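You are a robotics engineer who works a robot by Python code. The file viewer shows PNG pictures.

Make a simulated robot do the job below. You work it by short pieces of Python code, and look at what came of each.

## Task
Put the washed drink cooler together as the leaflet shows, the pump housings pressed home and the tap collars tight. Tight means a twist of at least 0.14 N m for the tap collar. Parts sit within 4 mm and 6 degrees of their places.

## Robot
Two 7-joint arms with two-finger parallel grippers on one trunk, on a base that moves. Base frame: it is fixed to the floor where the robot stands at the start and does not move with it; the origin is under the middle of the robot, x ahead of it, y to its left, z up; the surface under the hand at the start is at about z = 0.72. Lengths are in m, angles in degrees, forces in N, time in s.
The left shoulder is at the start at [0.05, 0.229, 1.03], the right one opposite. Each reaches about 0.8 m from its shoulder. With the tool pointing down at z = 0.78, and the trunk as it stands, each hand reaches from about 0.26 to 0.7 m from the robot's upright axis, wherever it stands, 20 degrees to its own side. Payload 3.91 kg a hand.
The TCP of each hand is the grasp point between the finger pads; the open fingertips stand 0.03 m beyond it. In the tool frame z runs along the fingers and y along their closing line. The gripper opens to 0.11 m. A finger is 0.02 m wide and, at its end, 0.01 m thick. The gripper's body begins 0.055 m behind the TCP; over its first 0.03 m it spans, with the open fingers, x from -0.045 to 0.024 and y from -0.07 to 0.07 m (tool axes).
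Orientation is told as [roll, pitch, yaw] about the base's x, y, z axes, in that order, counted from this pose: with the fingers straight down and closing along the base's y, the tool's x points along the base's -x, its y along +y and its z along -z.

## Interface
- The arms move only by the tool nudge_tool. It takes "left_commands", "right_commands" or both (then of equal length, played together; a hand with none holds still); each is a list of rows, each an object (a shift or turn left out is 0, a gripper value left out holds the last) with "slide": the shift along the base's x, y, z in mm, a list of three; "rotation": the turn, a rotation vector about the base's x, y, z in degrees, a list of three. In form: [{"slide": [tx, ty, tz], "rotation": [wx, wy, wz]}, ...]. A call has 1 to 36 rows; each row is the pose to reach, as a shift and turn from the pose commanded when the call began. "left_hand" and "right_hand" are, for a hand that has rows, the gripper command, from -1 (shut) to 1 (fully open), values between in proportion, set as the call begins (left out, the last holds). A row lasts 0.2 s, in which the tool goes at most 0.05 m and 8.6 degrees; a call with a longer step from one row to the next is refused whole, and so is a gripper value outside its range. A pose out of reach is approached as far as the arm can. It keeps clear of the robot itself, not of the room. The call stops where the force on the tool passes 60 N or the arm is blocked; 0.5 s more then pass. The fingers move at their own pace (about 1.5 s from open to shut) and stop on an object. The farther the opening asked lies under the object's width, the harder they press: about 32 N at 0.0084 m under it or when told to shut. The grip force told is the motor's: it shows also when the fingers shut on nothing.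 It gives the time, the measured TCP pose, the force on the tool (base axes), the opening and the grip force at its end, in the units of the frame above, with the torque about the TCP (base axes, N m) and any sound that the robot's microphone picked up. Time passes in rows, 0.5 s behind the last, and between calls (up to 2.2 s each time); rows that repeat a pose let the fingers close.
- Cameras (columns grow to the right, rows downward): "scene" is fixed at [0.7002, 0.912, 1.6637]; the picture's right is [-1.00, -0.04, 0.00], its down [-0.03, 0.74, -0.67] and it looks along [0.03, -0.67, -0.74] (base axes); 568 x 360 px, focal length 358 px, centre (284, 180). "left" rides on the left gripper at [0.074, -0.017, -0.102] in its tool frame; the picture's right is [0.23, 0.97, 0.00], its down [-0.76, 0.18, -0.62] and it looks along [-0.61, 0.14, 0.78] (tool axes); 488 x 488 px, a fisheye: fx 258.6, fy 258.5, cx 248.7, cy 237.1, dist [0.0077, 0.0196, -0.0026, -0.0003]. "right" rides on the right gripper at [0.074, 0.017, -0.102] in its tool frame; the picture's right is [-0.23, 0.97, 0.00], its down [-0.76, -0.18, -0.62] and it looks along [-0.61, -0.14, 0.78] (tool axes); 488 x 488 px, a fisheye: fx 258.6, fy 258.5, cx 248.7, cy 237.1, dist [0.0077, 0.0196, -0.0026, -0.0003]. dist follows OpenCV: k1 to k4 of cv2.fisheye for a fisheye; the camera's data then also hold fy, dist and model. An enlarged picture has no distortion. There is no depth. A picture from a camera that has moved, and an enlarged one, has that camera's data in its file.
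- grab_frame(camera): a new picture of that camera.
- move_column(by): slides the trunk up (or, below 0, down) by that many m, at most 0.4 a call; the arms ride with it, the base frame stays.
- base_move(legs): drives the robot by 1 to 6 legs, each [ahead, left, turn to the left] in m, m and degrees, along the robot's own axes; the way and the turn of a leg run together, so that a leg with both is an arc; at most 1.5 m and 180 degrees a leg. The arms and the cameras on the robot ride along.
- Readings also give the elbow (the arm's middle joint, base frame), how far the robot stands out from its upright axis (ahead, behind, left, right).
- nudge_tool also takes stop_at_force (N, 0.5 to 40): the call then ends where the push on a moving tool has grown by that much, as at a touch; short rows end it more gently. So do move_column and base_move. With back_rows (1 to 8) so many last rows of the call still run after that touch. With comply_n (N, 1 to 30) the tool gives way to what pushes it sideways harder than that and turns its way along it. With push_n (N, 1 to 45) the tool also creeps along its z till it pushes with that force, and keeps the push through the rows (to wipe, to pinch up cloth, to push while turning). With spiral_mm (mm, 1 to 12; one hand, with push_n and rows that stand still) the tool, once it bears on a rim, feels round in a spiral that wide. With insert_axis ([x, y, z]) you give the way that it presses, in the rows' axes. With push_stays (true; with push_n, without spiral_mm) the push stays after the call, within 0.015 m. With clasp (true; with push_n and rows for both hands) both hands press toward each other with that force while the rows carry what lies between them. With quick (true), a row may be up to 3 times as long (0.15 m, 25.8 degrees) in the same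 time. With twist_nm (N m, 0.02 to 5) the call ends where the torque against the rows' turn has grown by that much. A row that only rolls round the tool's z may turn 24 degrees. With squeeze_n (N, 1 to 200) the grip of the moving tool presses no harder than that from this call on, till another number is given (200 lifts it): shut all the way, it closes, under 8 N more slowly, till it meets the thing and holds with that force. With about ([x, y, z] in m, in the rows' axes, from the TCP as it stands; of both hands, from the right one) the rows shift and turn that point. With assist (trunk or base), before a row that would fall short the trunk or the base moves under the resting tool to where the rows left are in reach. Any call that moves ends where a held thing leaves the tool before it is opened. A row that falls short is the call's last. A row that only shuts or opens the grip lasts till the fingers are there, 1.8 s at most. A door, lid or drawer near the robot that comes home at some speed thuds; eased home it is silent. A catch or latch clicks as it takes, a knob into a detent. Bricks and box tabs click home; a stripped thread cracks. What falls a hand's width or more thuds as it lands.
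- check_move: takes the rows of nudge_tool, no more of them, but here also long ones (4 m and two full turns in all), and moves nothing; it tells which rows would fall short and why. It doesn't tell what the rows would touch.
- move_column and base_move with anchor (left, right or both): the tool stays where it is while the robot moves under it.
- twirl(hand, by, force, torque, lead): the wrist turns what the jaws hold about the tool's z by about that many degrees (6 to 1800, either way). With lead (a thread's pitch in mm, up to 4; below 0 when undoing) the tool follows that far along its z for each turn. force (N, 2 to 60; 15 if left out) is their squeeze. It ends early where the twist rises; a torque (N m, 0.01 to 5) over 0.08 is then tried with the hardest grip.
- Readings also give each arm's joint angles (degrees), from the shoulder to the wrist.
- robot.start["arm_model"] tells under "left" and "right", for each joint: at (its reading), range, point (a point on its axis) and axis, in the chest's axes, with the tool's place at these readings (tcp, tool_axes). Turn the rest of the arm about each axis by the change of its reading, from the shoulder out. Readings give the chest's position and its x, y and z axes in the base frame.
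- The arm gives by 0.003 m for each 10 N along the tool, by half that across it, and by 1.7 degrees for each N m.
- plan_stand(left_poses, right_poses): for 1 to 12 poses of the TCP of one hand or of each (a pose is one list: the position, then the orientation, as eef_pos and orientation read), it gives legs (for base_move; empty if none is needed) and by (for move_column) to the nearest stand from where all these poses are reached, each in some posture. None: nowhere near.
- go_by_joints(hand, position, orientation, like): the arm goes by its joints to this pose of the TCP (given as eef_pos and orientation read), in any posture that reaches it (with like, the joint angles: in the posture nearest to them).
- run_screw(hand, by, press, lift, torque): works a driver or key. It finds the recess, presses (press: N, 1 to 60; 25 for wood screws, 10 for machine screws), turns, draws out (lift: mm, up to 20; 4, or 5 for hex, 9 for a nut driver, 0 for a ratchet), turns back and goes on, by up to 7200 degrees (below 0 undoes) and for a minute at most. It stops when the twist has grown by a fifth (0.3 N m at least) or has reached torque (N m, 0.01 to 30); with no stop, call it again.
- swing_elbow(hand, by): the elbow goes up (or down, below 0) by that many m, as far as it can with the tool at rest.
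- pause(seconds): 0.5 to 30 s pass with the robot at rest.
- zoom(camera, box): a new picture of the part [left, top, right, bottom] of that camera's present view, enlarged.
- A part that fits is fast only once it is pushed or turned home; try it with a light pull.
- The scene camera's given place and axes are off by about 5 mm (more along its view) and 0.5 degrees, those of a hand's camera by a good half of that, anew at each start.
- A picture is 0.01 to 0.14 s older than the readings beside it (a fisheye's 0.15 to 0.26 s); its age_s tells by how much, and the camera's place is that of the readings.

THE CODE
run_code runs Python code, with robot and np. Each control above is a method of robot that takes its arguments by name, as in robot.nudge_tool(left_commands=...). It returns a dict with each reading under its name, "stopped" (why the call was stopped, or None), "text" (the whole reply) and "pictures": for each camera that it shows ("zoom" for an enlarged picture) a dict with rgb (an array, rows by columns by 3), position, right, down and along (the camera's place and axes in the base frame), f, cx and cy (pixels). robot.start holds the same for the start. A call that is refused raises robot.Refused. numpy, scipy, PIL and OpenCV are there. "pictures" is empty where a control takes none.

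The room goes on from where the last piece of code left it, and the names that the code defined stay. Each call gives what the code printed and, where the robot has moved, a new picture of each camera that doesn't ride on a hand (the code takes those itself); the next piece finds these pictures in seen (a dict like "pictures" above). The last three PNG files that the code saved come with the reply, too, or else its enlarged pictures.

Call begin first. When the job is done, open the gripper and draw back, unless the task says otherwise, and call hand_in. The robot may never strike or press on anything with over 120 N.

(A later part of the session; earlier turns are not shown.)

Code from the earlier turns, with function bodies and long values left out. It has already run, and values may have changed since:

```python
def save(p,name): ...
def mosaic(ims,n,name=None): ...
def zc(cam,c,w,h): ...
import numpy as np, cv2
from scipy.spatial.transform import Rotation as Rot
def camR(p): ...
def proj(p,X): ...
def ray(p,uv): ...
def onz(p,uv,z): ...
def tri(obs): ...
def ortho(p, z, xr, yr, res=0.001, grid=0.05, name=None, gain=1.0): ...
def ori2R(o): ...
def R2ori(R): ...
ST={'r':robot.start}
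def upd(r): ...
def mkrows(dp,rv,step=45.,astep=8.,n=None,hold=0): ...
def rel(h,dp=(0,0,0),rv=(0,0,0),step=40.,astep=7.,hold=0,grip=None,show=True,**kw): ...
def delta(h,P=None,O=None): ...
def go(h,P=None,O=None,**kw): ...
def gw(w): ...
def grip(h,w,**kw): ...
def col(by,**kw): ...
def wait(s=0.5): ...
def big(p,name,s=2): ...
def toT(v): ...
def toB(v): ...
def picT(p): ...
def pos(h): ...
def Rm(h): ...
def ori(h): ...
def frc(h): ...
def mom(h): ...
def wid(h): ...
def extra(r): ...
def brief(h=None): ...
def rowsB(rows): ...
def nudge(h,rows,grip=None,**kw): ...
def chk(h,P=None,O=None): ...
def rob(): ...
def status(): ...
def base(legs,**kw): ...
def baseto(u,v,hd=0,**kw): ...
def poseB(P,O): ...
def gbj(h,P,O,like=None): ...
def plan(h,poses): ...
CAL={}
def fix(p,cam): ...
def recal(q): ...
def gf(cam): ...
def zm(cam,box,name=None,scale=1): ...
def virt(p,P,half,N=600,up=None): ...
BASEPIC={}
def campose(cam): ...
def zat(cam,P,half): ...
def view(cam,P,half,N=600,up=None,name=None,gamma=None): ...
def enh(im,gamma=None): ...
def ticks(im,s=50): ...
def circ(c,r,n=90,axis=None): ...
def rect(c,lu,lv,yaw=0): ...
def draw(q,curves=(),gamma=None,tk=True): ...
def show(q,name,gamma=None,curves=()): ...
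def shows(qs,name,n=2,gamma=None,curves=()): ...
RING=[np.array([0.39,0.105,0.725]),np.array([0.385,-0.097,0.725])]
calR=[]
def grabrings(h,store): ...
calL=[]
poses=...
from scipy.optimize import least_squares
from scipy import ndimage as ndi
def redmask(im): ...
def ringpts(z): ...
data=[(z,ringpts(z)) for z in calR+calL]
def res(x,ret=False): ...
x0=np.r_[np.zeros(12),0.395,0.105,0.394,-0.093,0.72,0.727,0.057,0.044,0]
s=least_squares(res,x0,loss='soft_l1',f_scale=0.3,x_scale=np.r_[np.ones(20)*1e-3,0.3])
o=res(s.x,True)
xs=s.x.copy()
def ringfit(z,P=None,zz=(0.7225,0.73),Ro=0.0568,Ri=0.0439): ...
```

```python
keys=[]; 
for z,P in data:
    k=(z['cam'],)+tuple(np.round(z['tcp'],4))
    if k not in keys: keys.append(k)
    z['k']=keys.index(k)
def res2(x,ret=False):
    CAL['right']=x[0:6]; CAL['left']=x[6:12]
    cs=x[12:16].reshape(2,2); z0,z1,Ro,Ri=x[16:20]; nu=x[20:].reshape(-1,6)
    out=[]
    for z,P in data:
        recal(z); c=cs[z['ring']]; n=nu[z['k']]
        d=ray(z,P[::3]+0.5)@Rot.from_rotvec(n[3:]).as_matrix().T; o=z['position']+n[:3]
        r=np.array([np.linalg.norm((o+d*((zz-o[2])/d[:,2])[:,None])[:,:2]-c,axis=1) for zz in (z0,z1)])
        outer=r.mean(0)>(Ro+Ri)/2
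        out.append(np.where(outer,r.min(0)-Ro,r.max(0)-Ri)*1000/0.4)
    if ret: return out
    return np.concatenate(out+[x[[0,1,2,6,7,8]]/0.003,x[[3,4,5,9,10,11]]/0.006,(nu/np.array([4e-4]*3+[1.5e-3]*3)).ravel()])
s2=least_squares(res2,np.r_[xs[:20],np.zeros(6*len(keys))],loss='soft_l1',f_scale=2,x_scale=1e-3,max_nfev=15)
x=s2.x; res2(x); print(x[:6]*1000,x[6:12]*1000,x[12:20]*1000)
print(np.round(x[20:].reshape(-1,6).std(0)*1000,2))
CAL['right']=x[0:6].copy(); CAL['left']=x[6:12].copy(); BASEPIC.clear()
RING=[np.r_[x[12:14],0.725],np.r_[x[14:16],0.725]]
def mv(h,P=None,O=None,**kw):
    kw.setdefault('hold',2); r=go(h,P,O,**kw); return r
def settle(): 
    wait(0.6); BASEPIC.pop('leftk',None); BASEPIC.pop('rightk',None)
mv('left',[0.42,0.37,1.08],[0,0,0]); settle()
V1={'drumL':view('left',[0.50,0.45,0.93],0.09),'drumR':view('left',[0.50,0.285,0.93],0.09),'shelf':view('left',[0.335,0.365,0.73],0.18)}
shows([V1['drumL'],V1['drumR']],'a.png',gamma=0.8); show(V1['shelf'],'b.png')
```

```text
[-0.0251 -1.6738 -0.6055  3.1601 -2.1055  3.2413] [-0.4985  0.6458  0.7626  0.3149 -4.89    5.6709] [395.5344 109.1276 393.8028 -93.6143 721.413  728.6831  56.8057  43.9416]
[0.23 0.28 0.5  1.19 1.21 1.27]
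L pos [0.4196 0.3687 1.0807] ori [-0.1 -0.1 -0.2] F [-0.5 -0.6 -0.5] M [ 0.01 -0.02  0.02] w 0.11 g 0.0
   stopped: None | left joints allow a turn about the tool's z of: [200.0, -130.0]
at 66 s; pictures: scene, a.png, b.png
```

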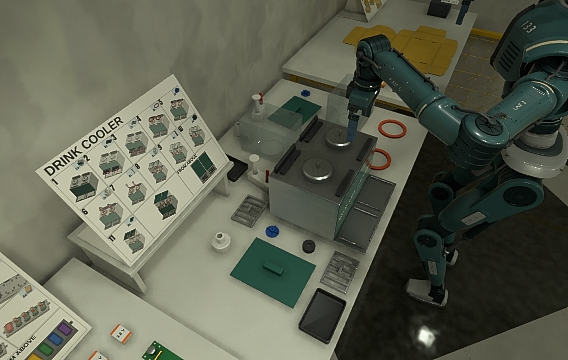

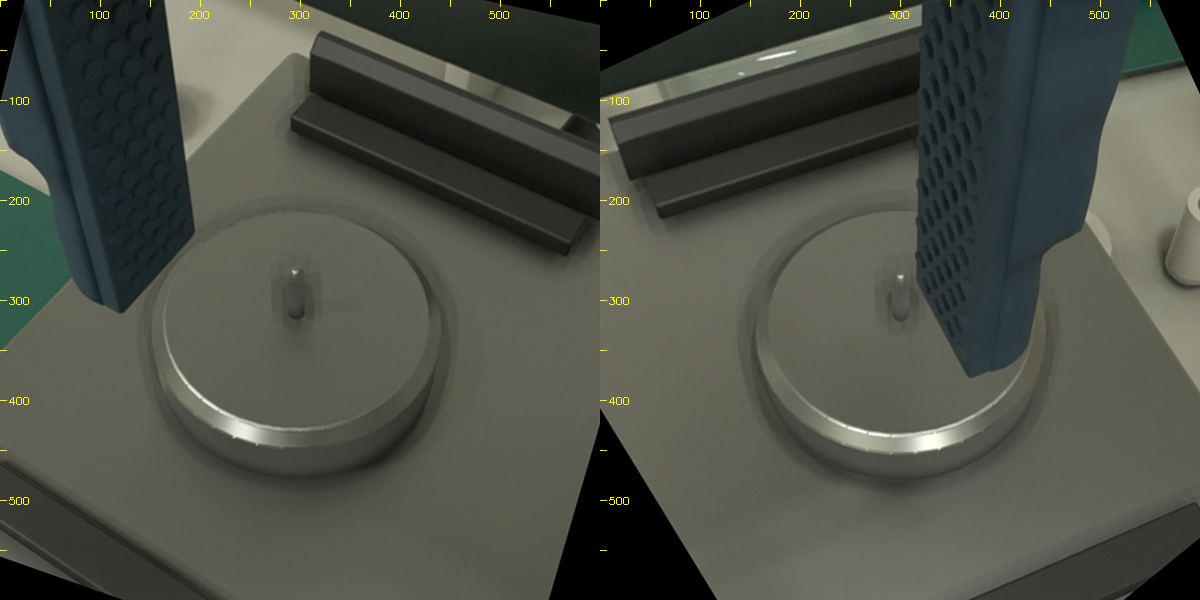

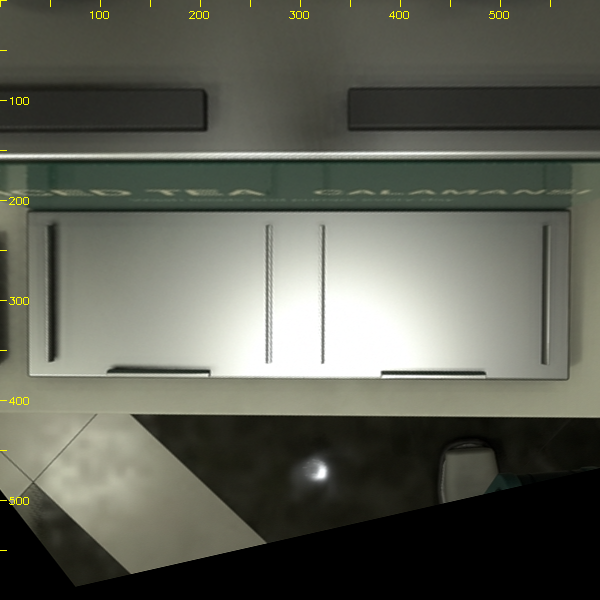

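```python
def extra(r):
    o=[]
    for l in r['text'].split('\n'):
        if not l or l.startswith(('t:','left_','right_','trunk travel','robot x','stands out','chest ','at ')): continue
        o.append(l.replace("joints allow a turn about the tool's z of",'roll'))
    return o
def brief(h=None):
    r=ST['r']; e=extra(r)
    for hh in ([h] if h else ['left','right']):
        print(hh[0].upper(),pos(hh),np.round(ori(hh),1),'F',np.round(frc(hh),1),'M',np.round(mom(hh),2),'w',r[hh+'_gripper_width'],'g',r[hh+'_grip_force'],'|',('STOP '+str(r.get('stopped'))) if r.get('stopped') else '',' / '.join(e))
mv('right',[0.33,-0.22,1.10],[0,0,0])
baseto(0.0,0.40); status()
mv('left',[0.40,0.55,1.04],[0,0,-30]); mv('right',[0.38,0.20,1.04],[0,0,30]); settle()
V2={'drumL':view('left',[0.50,0.45,0.93],0.07),'drumR':view('right',[0.50,0.285,0.93],0.07),'drumL2':view('right',[0.50,0.45,0.93],0.07),'drumR2':view('left',[0.50,0.285,0.93],0.07),
'shL':view('left',[0.335,0.445,0.73],0.09),'shR':view('right',[0.335,0.285,0.73],0.09),'shL2':view('right',[0.335,0.445,0.73],0.09),'shR2':view('left',[0.335,0.285,0.73],0.09)}
shows([V2[k] for k in ('drumL','drumR','drumL2','drumR2')],'a.png',gamma=0.8); shows([V2[k] for k in ('shL','shR','shL2','shR2')],'b.png')
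```

```text
R [ 0.3312 -0.2178  1.1013] [-0.   0.1 -0.1] F [0.7 0.1 0.4] M [-0.01  0.02  0.02] w 0.1097 g 0.1 |  right roll: [280.0, -60.0]
robot [-0.004   0.4003  0.3   ] None []
L [0.4183 0.7709 1.0813] [ 0.  -0.2 -0.1] F [-0.3 -0.5 -0.1] M [-0.01  0.03  0.  ] w 0.11 g 0.0 |  
R [0.3308 0.1815 1.1006] [0. 0. 0.] F [ 0.2 -0.   0.8] M [0.01 0.04 0.01] w 0.1097 g 0.1 |  
robot [-0.004   0.4003  0.3   ] chest z 1.223 travel [-0.443, 0.06] t 72.5
left q [91.3, 72.3, -82.9, 106.3, 92.7, -97.7, 33.9] elbow [0.1598 0.9193 1.2265]
right q [88.7, 60.9, -73.6, 131.2, -80.3, 101.8, -108.6] elbow [ 0.218  -0.0868  1.2271]
L [0.4003 0.5504 1.0386] [  0.1  -0.1 -29.7] F [0.6 0.8 0.5] M [-0.03  0.02 -0.01] w 0.11 g 0.1 |  left roll: [210.0, -130.0]
R [0.3794 0.2006 1.0393] [ 0.1  0.  30.1] F [-0.2  0.5  0.6] M [0.   0.02 0.03] w 0.1097 g 0.0 |  right roll: [310.0, -30.0]
at 76 s; pictures: scene, a.png, b.png
```

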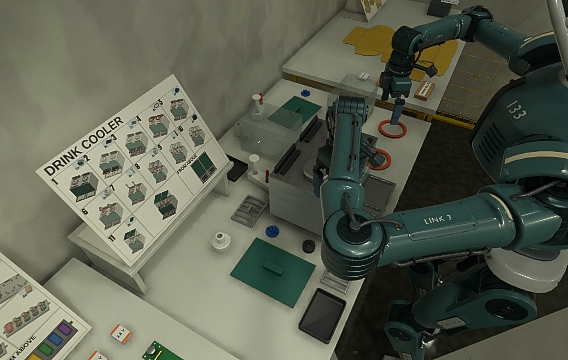

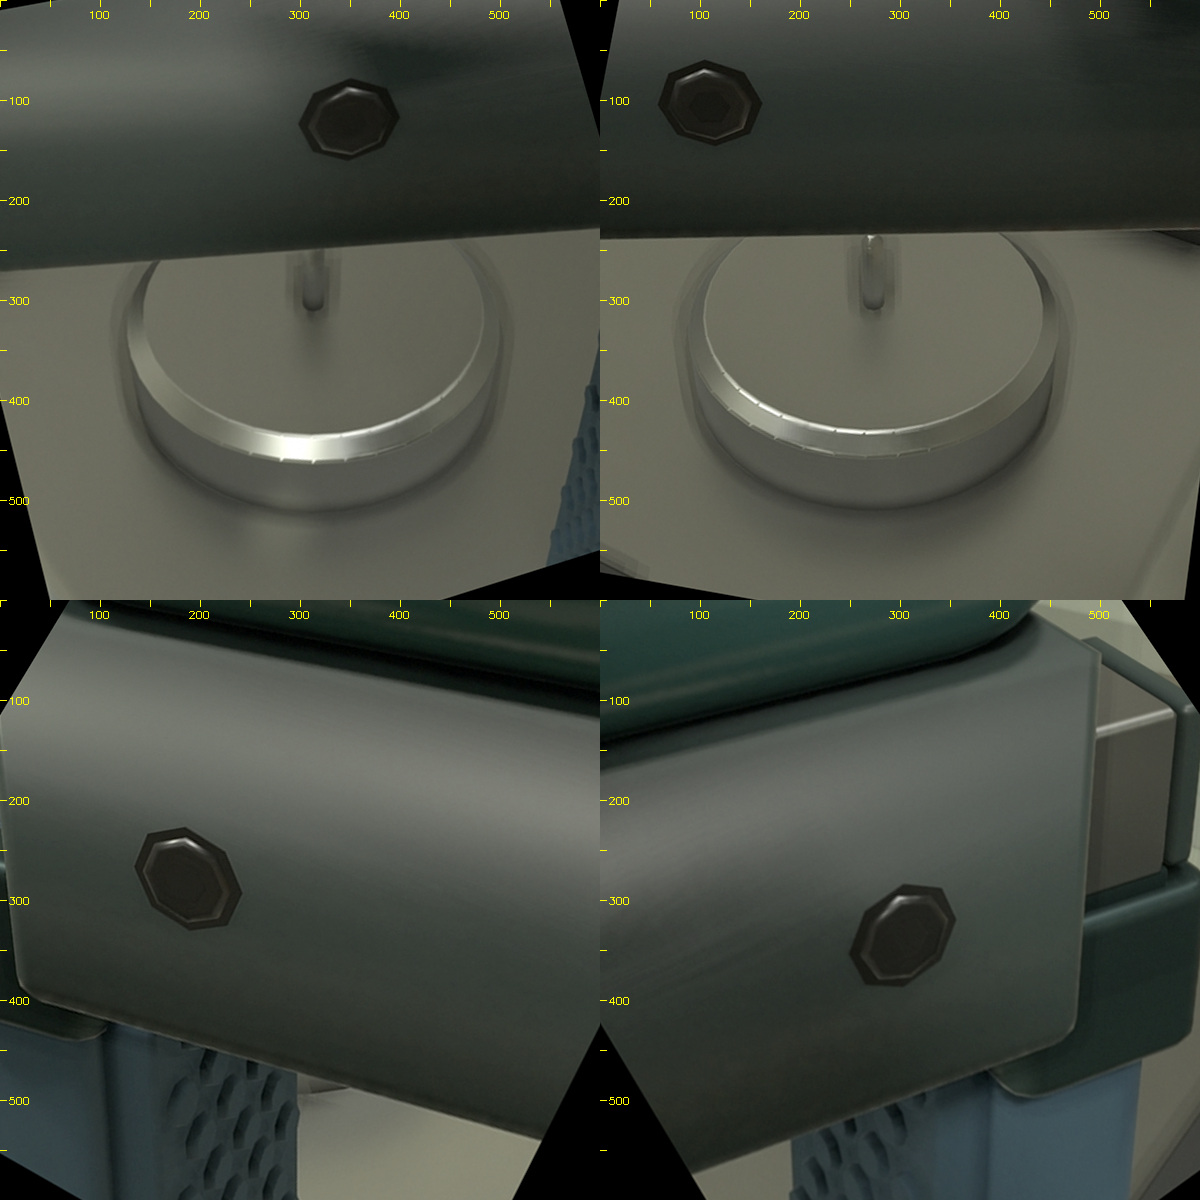

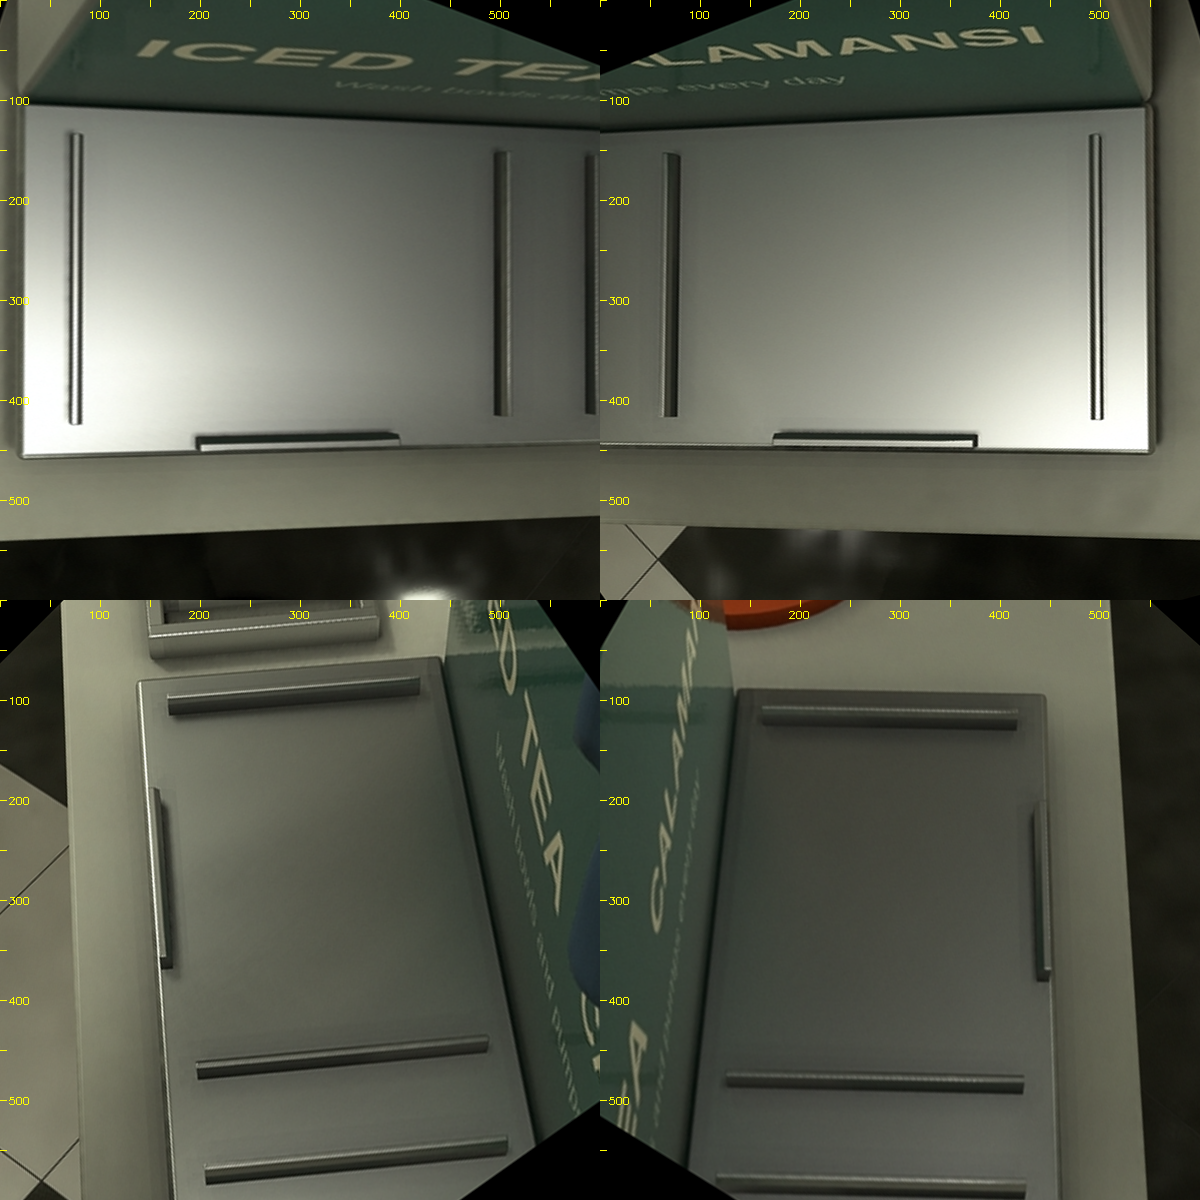

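```python
def T(*a):
    X,e=tri(list(zip(a[0::2],a[1::2]))); print(X,[tuple(float(t) for t in k) for k in e]); return X
T(V2['shL'],(77,133),V2['shL2'],(419,78));T(V2['shL'],(76,422),V2['shL2'],(168,97))
T(V2['shL'],(504,151),V2['shL2'],(488,437));T(V2['shL'],(503,414),V2['shL2'],(197,462))
T(V2['shL'],(201,446),V2['shL2'],(156,188));T(V2['shL'],(400,443),V2['shL2'],(165,358))
print('corners');T(V2['shL'],(23,456),V2['shL2'],(139,82));T(V2['shL'],(23,106),V2['shL2'],(440,58))
print('R');T(V2['shR'],(495,135),V2['shR2'],(162,108));T(V2['shR'],(497,419),V2['shR2'],(417,111))
T(V2['shR'],(69,153),V2['shR2'],(126,474));T(V2['shR'],(68,416),V2['shR2'],(423,478))
T(V2['shR'],(174,443),V2['shR2'],(447,370));T(V2['shR'],(373,444),V2['shR2'],(442,202))
print('corners');T(V2['shR'],(549,452),V2['shR2'],(445,96));T(V2['shR'],(546,108),V2['shR2'],(137,90))
print('spindle base');T(V1['drumL'],(297,313),V2['drumL'],(313,303));T(V1['drumR'],(301,315),V2['drumR'],(273,302))
print('tip');T(V1['drumR'],(301,277),V2['drumR'],(274,241))
mv('left',[0.37,0.70,0.95],[0,0,0]); settle()
V3={'trayA':view('left',[0.322,0.745,0.73],0.085),'gridA':view('left',[0.328,0.605,0.73],0.075),'colL':view('left',[0.445,0.573,0.73],0.035),'lidL':view('left',[0.50,0.693,0.73],0.13)}
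shows(V3.values(),'a.png',gamma=0.7);
```

```text
[0.3804 0.5143 0.7456] [(-0.0, 0.3), (0.2, -0.0)]
[0.3009 0.5144 0.7462] [(-0.0, 0.1), (0.1, -0.0)]
[0.3803 0.3851 0.7453] [(0.0, -0.3), (-0.3, 0.0)]
[0.3006 0.3858 0.7456] [(-0.0, 0.2), (0.2, -0.0)]
[0.2942 0.4792 0.7463] [(0.1, -2.7), (-2.6, -0.0)]
[0.2934 0.4192 0.7462] [(0.1, -2.0), (-2.1, 0.0)]
corners
[0.2916 0.5279 0.7389] [(0.0, -1.0), (-0.8, -0.0)]
[0.3891 0.5281 0.7383] [(0.2, -2.4), (-2.0, 0.3)]
R
[0.3795 0.2243 0.7465] [(0.0, -0.9), (0.8, 0.1)]
[0.3    0.2244 0.7475] [(0.0, -0.1), (0.1, 0.0)]
[0.3801 0.3537 0.7448] [(-0.0, -0.4), (0.4, 0.1)]
[0.3002 0.353  0.7449] [(-0.0, 0.1), (-0.1, -0.0)]
[0.2927 0.319  0.7459] [(0.1, -0.7), (0.8, 0.0)]
[0.2929 0.2595 0.7464] [(0.0, -0.4), (0.4, 0.0)]
corners
[0.2906 0.211  0.7398] [(-0.0, 0.6), (-0.5, -0.0)]
[0.3884 0.2107 0.7393] [(0.1, -2.9), (2.5, 0.5)]
spindle base
[0.4962 0.4484 0.9303] [(0.8, -2.5), (2.1, 2.7)]
[0.4924 0.2879 0.9343] [(-0.0, -0.1), (-0.1, 0.1)]
tip
[0.4931 0.2877 0.9525] [(0.0, 0.3), (0.3, -0.3)]
L [0.3687 0.6984 0.9511] [ 0.   0.  -0.3] F [-0.1  0.7  0.2] M [ 0.02 -0.02  0.  ] w 0.11 g 0.0 |  left roll: [220.0, -120.0]
at 79 s; pictures: scene, a.png
```

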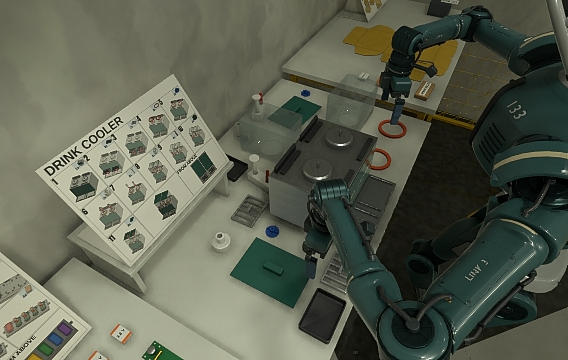

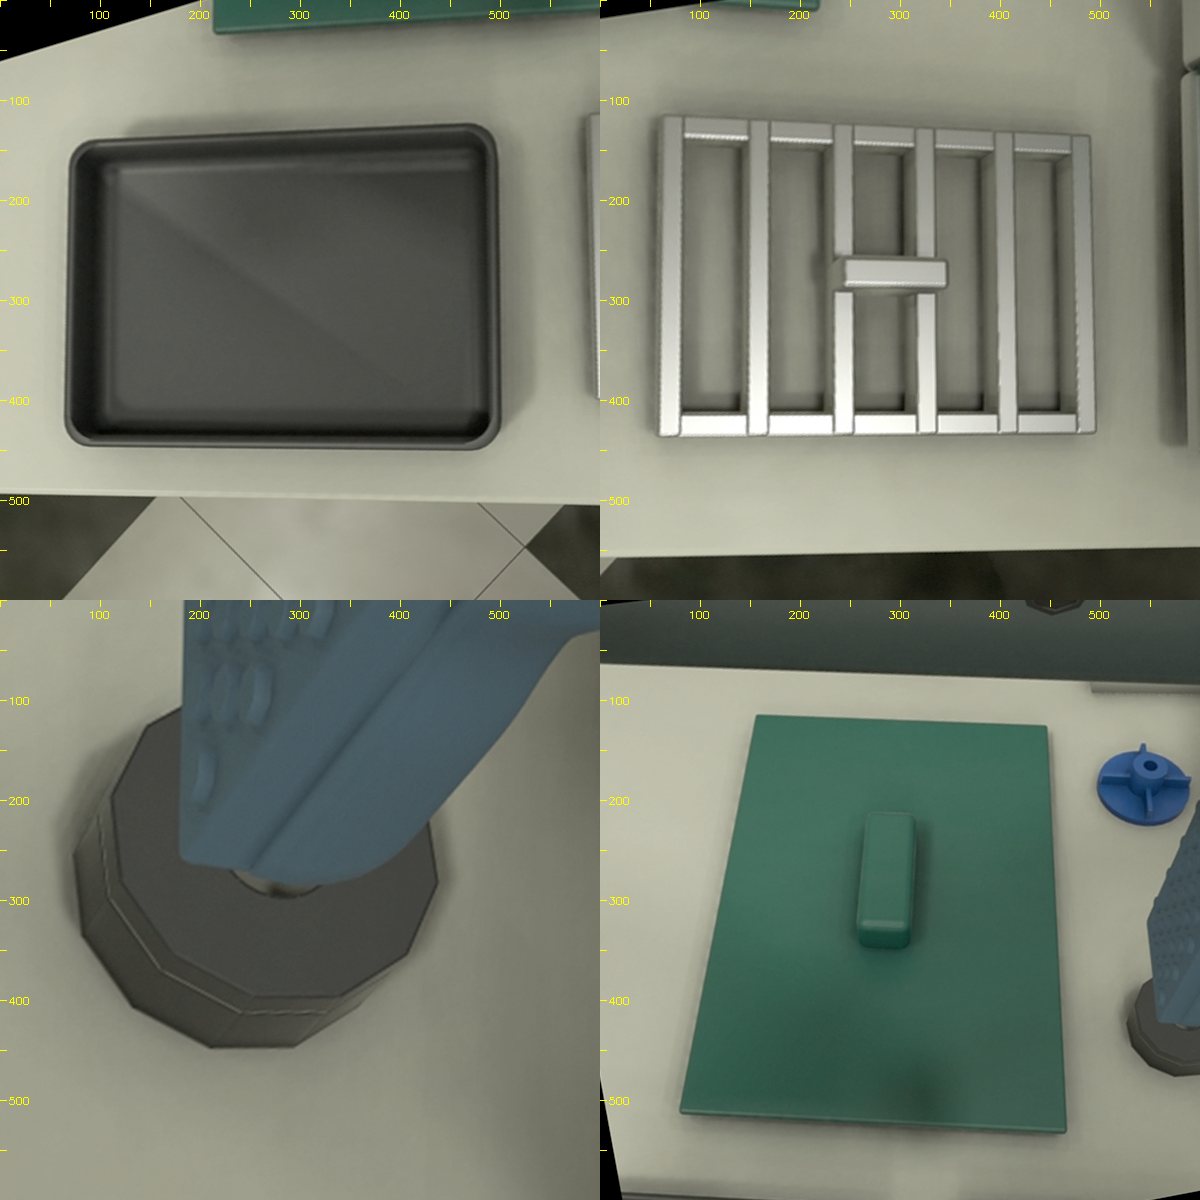

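```python
mv('left',[0.40,0.66,0.93],[0,0,75]); settle()
V4={'trayA':view('left',[0.322,0.745,0.73],0.085),'gridA':view('left',[0.328,0.605,0.73],0.075),'colL':view('left',[0.445,0.573,0.73],0.035),'lidL':view('left',[0.50,0.693,0.73],0.13)}
shows(V4.values(),'a.png',gamma=0.7);
mv('left',[0.58,0.66,0.92],[0,0,0]); settle()
V5={'imp':view('left',[0.575,0.582,0.73],0.035),'hou':view('left',[0.69,0.685,0.74],0.05),'gridB':view('left',[0.675,0.54,0.73],0.08),'lidL':view('left',[0.50,0.693,0.73],0.13)}
shows(V5.values(),'b.png',gamma=0.8); big(campose('left'),'c.png')
```

```text
L [0.4016 0.661  0.9294] [-0.1  0.2 75.2] F [ 0.  -0.3  0.8] M [ 0.04 -0.01  0.03] w 0.11 g 0.1 |  left roll: [300.0, -40.0]
L [0.5796 0.6598 0.9208] [ 0.   0.  -0.1] F [0.5 0.1 0. ] M [ 0.02 -0.05  0.  ] w 0.11 g 0.0 |  left roll: [200.0, -140.0]
at 85 s; pictures: scene, a.png, b.png, c.png
```

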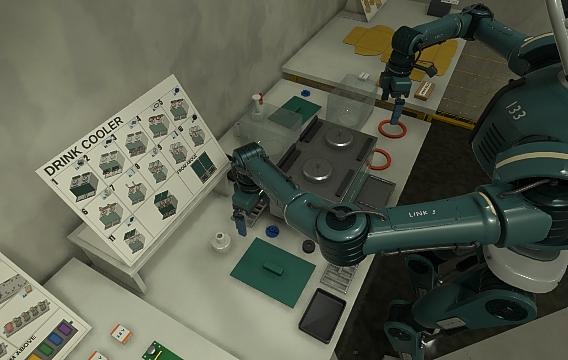

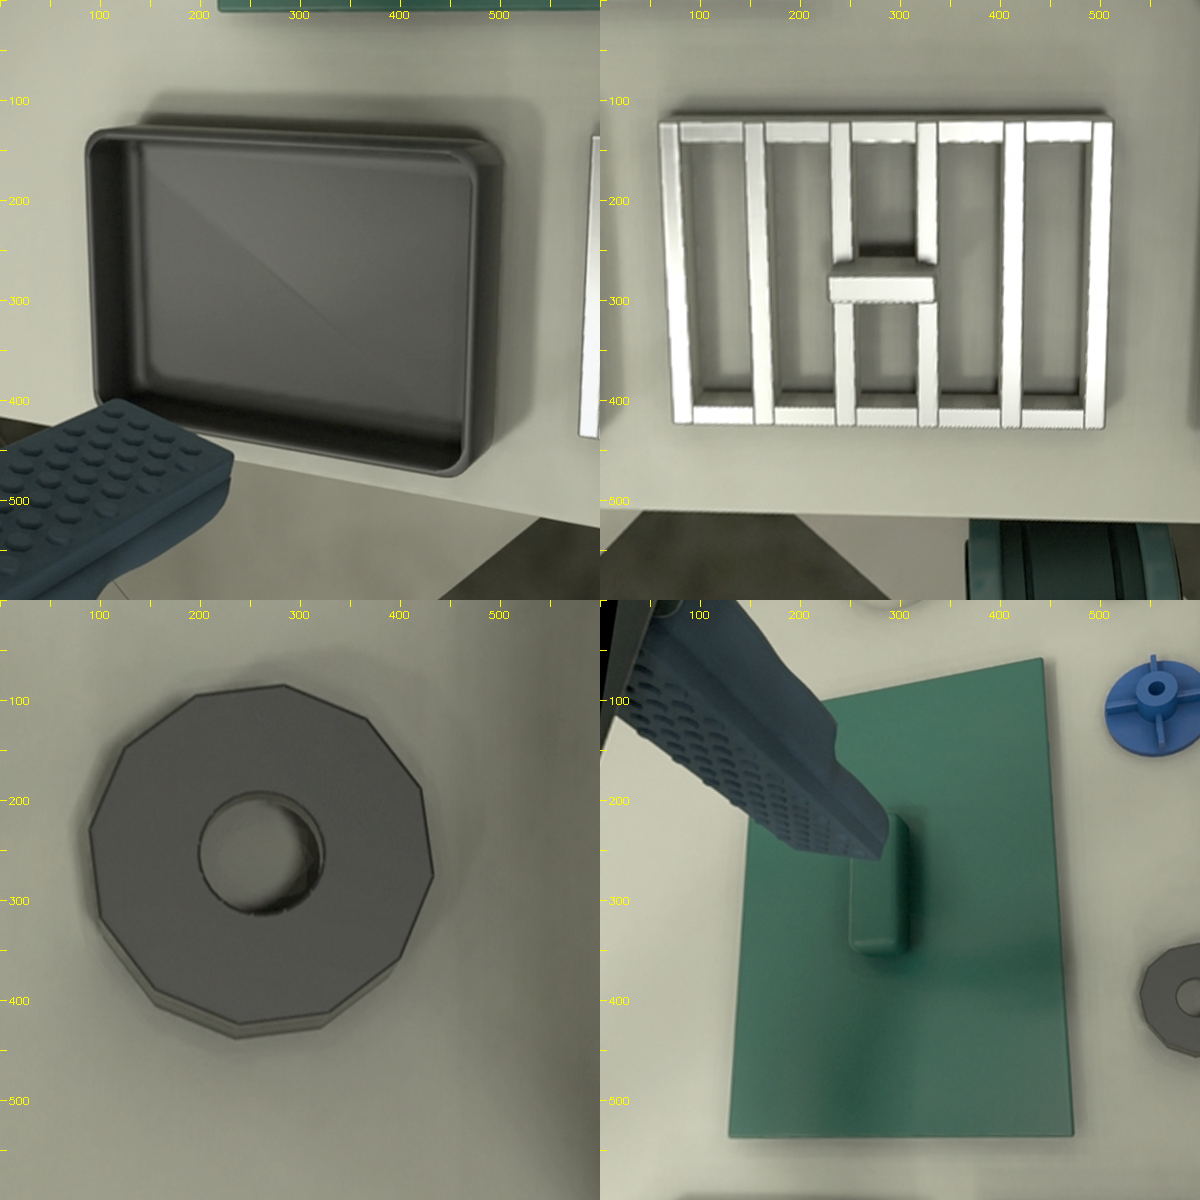

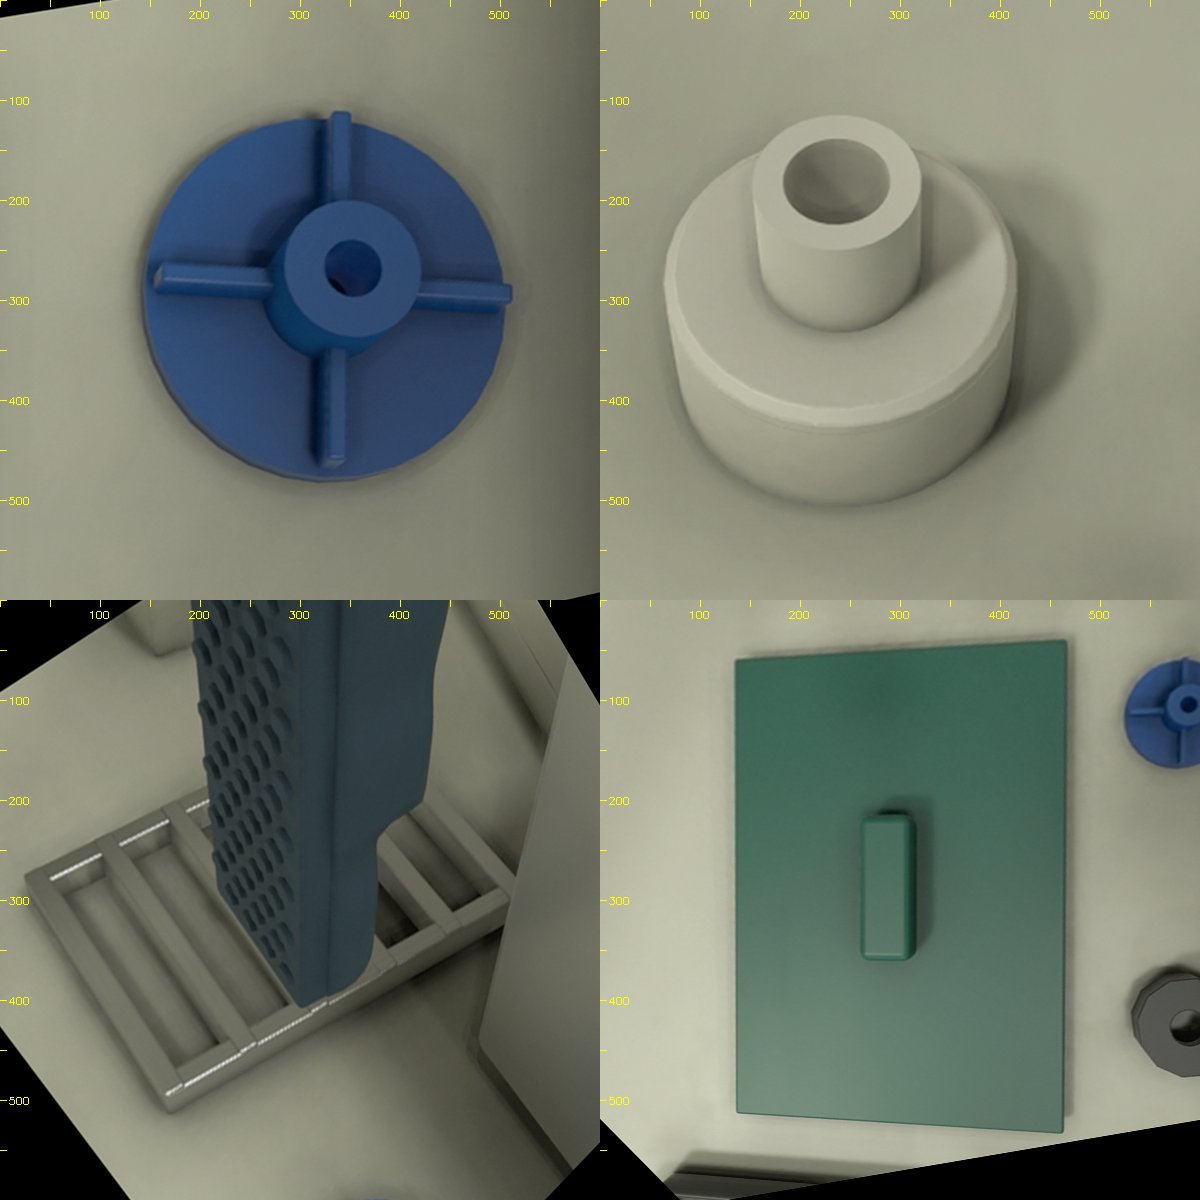

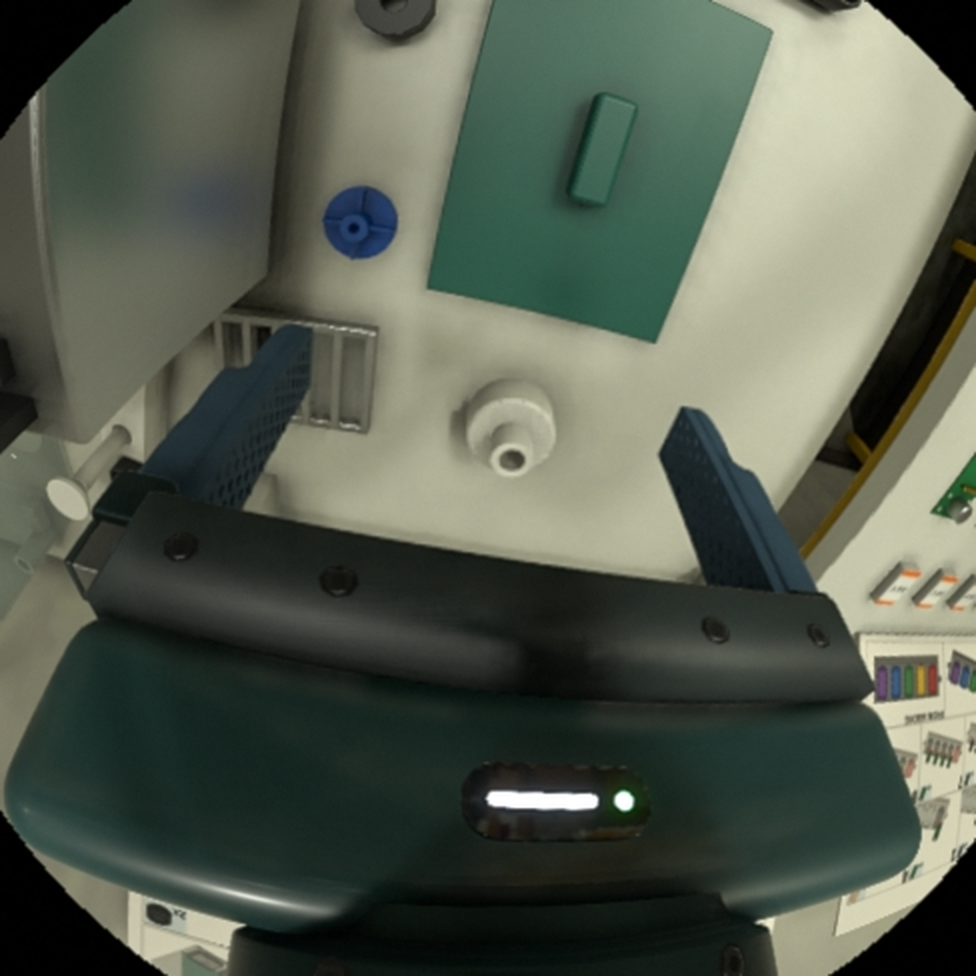

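```python
print('grid corners');a,b=V3['gridA'],V4['gridA']
T(a,(63,116),b,(58,122));T(a,(490,137),b,(514,122));T(a,(496,432),b,(505,428));T(a,(60,436),b,(74,424))
print('handle');T(a,(244,259),b,(229,277));T(a,(347,261),b,(333,277));T(a,(347,289),b,(333,302));T(a,(244,288),b,(230,302))
print('lid');a,b,c=V3['lidL'],V4['lidL'],V5['lidL']
T(a,(156,115),c,(136,60));T(a,(446,126),b,(442,58),c,(466,41));T(a,(466,531),b,(473,535),c,(463,532));T(a,(81,510),b,(129,536),c,(137,513))
print('lid handle');T(a,(266,213),c,(262,215));T(a,(310,326),c,(313,358))
print('collar');T(V3['colL'],(436,281),V4['colL'],(433,277));T(V3['colL'],(339,397),V4['colL'],(330,413));T(V3['colL'],(119,891-600),V4['colL'],(101,317))
print('imp');T(V5['imp'],(353,268),V3['lidL'],(550,166),V4['lidL'],(556,88))
# tray by overlay
cur=[rect([0.3265,0.7515,0.7465],0.088,0.122),rect([0.3265,0.7515,0.7215],0.088,0.122)]
shows([V3['trayA'],V4['trayA']],'a.png',gamma=0.7,curves=cur)
mv('left',[0.60,0.60,1.08],[0,0,0]); mv('left',[0.66,0.50,1.12],[0,-20,-30]); settle()
V6={'stand':view('left',[0.72,0.41,0.78],0.10),'trayB':view('left',[0.86,0.41,0.74],0.12),'gridB':view('left',[0.675,0.54,0.73],0.08),'bowlB':view('left',[0.80,0.235,0.80],0.17)}
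shows(V6.values(),'b.png',gamma=0.8); big(campose('left'),'c.png')
```

```text
grid corners
[0.3718 0.6643 0.7295] [(-0.5, -0.5), (0.5, 0.4)]
[0.3724 0.5535 0.7293] [(-0.1, -0.1), (0.1, 0.1)]
[0.2952 0.5529 0.7291] [(0.3, 0.2), (-0.2, -0.2)]
[0.2942 0.6636 0.7299] [(-0.1, -0.1), (0.1, 0.1)]
handle
[0.3362 0.6215 0.7417] [(0.4, 0.3), (-0.4, -0.3)]
[0.3366 0.5963 0.7425] [(-0.3, -0.3), (0.3, 0.3)]
[0.33   0.5962 0.7412] [(-1.0, -0.9), (1.0, 0.9)]
[0.3296 0.6213 0.7402] [(-0.3, -0.3), (0.3, 0.3)]
lid
[0.6094 0.7708 0.7256] [(2.0, 1.1), (-2.4, -0.8)]
[0.6074 0.625  0.7289] [(1.8, -0.3), (1.7, -0.3), (-4.0, 0.6)]
[0.4023 0.6251 0.7281] [(1.9, -0.2), (2.1, -0.2), (-3.6, 0.0)]
[0.4024 0.77   0.7292] [(1.5, -0.0), (1.5, 0.3), (-2.7, 0.1)]
lid handle
[0.536  0.7085 0.743 ] [(3.5, 1.3), (-3.8, -0.8)]
[0.4769 0.6863 0.7463] [(3.7, 1.0), (-3.7, -0.7)]
collar
[0.447  0.5581 0.7358] [(0.9, 0.9), (-1.0, -0.9)]
[0.4313 0.5699 0.7348] [(0.5, 0.5), (-0.5, -0.5)]
[0.4422 0.5958 0.7324] [(-2.2, -2.7), (2.4, 2.4)]
imp
[0.5773 0.5786 0.7365] [(-13.0, 1.5), (1.3, -0.9), (2.3, -0.3)]
L [0.5993 0.6006 1.0802] [0. 0. 0.] F [0.5 0.  0.3] M [ 0.03  0.01 -0.03] w 0.11 g 0.1 |  left roll: [200.0, -140.0]
L [0.6594 0.4986 1.1186] [ -0.1 -20.2 -29.8] F [ 0.2 -1.   0.3] M [0.   0.01 0.02] w 0.11 g 0.0 |  left roll: [170.0, -160.0]
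at 89 s; pictures: scene, a.png, b.png, c.png
```

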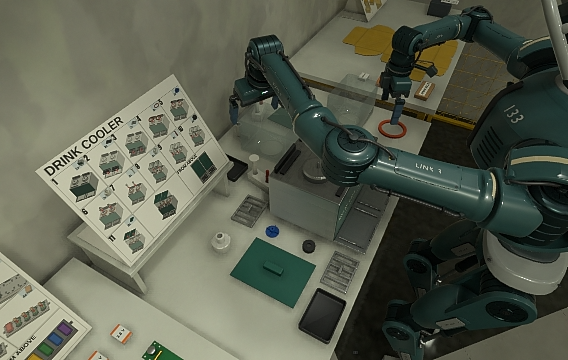

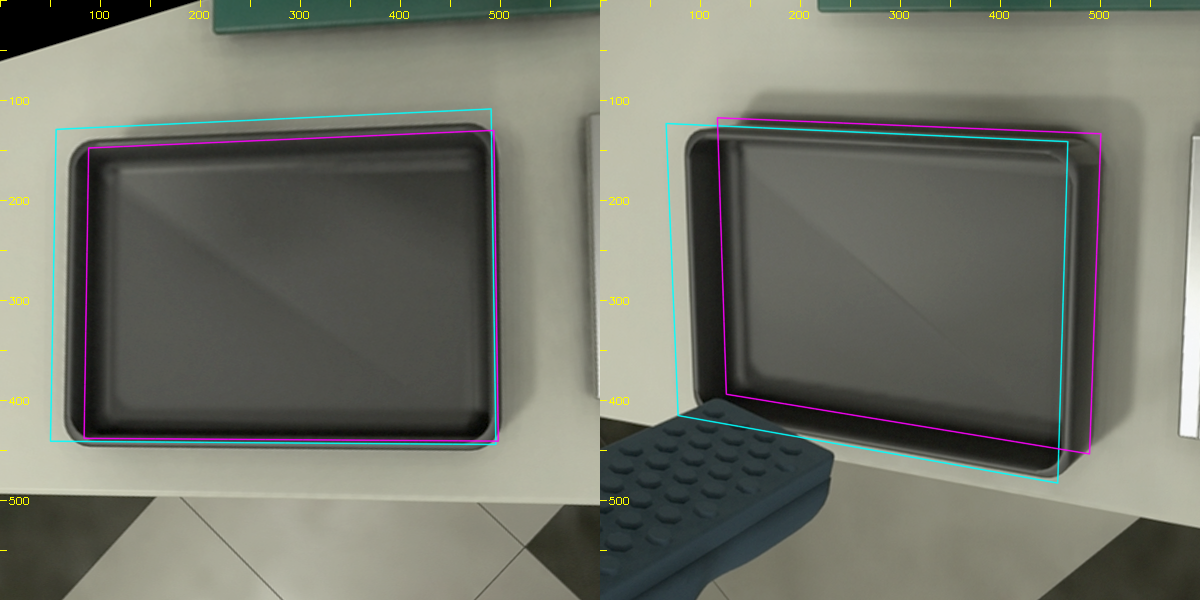

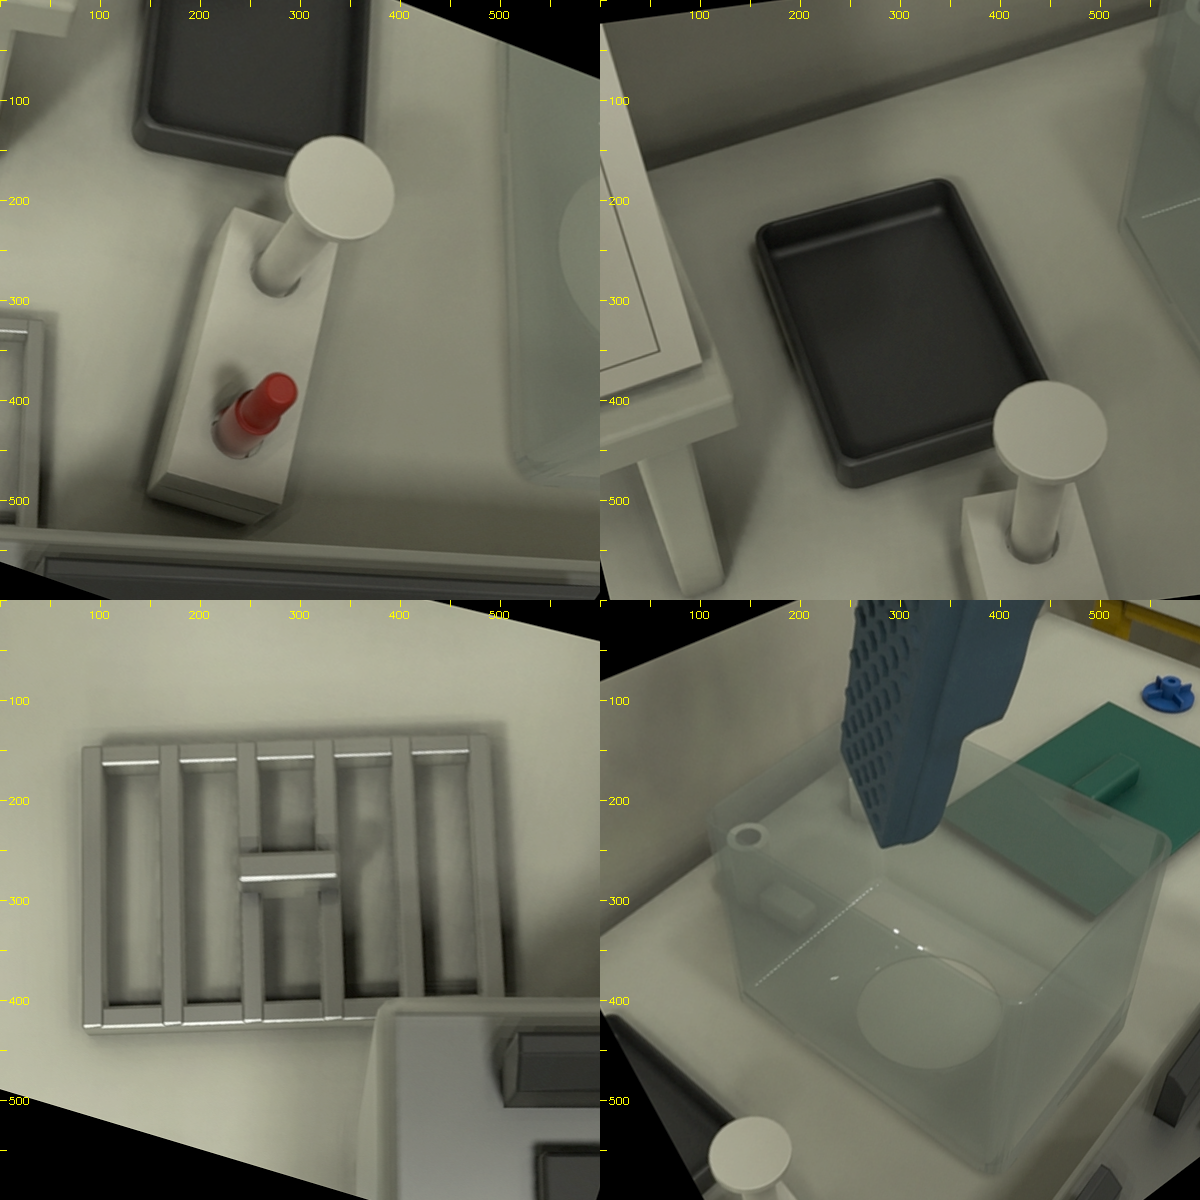

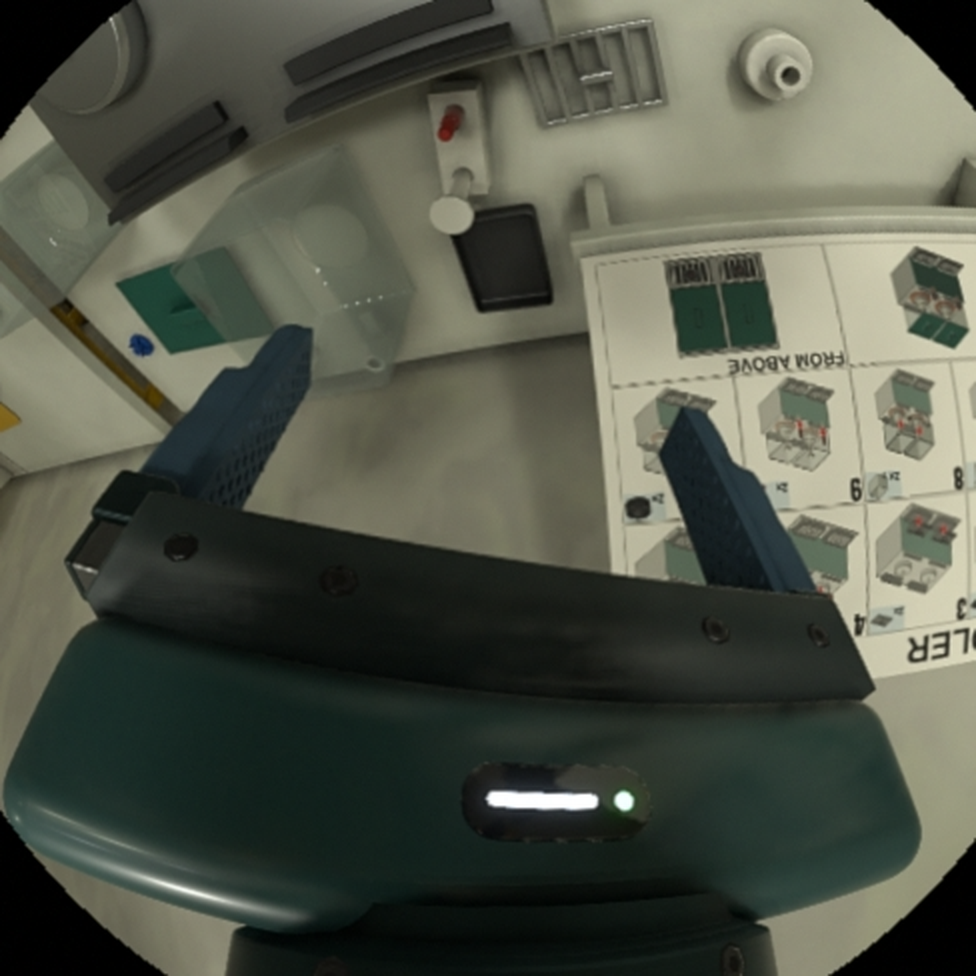

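```python
def zr(cam,box):
    p=zm(cam,box); return p
p=campose('left')
def vpx(cam,uv,ang,N=600,up=(0,0,1.)):
    p=campose(cam); P=p['position']+0.4*ray(p,uv)
    return view(cam,P,0.4*np.tan(np.radians(ang)),N,up=np.array(up,float))
qs=[vpx('left',(360,152),9),vpx('left',(463,148),7),vpx('left',(398,210),7),vpx('left',(452,208),7)]
shows(qs,'a.png');
mv('left',[0.62,0.62,1.15],[0,-35,5]); settle(); big(campose('left'),'b.png')
```

```text
L [0.62   0.6212 1.151 ] [  0.1 -35.    4.8] F [ 0.1 -0.2 -0.1] M [ 0.01 -0.02 -0.01] w 0.11 g 0.1 |  left roll: [220.0, -180.0]
at 92 s; pictures: scene, a.png, b.png
```

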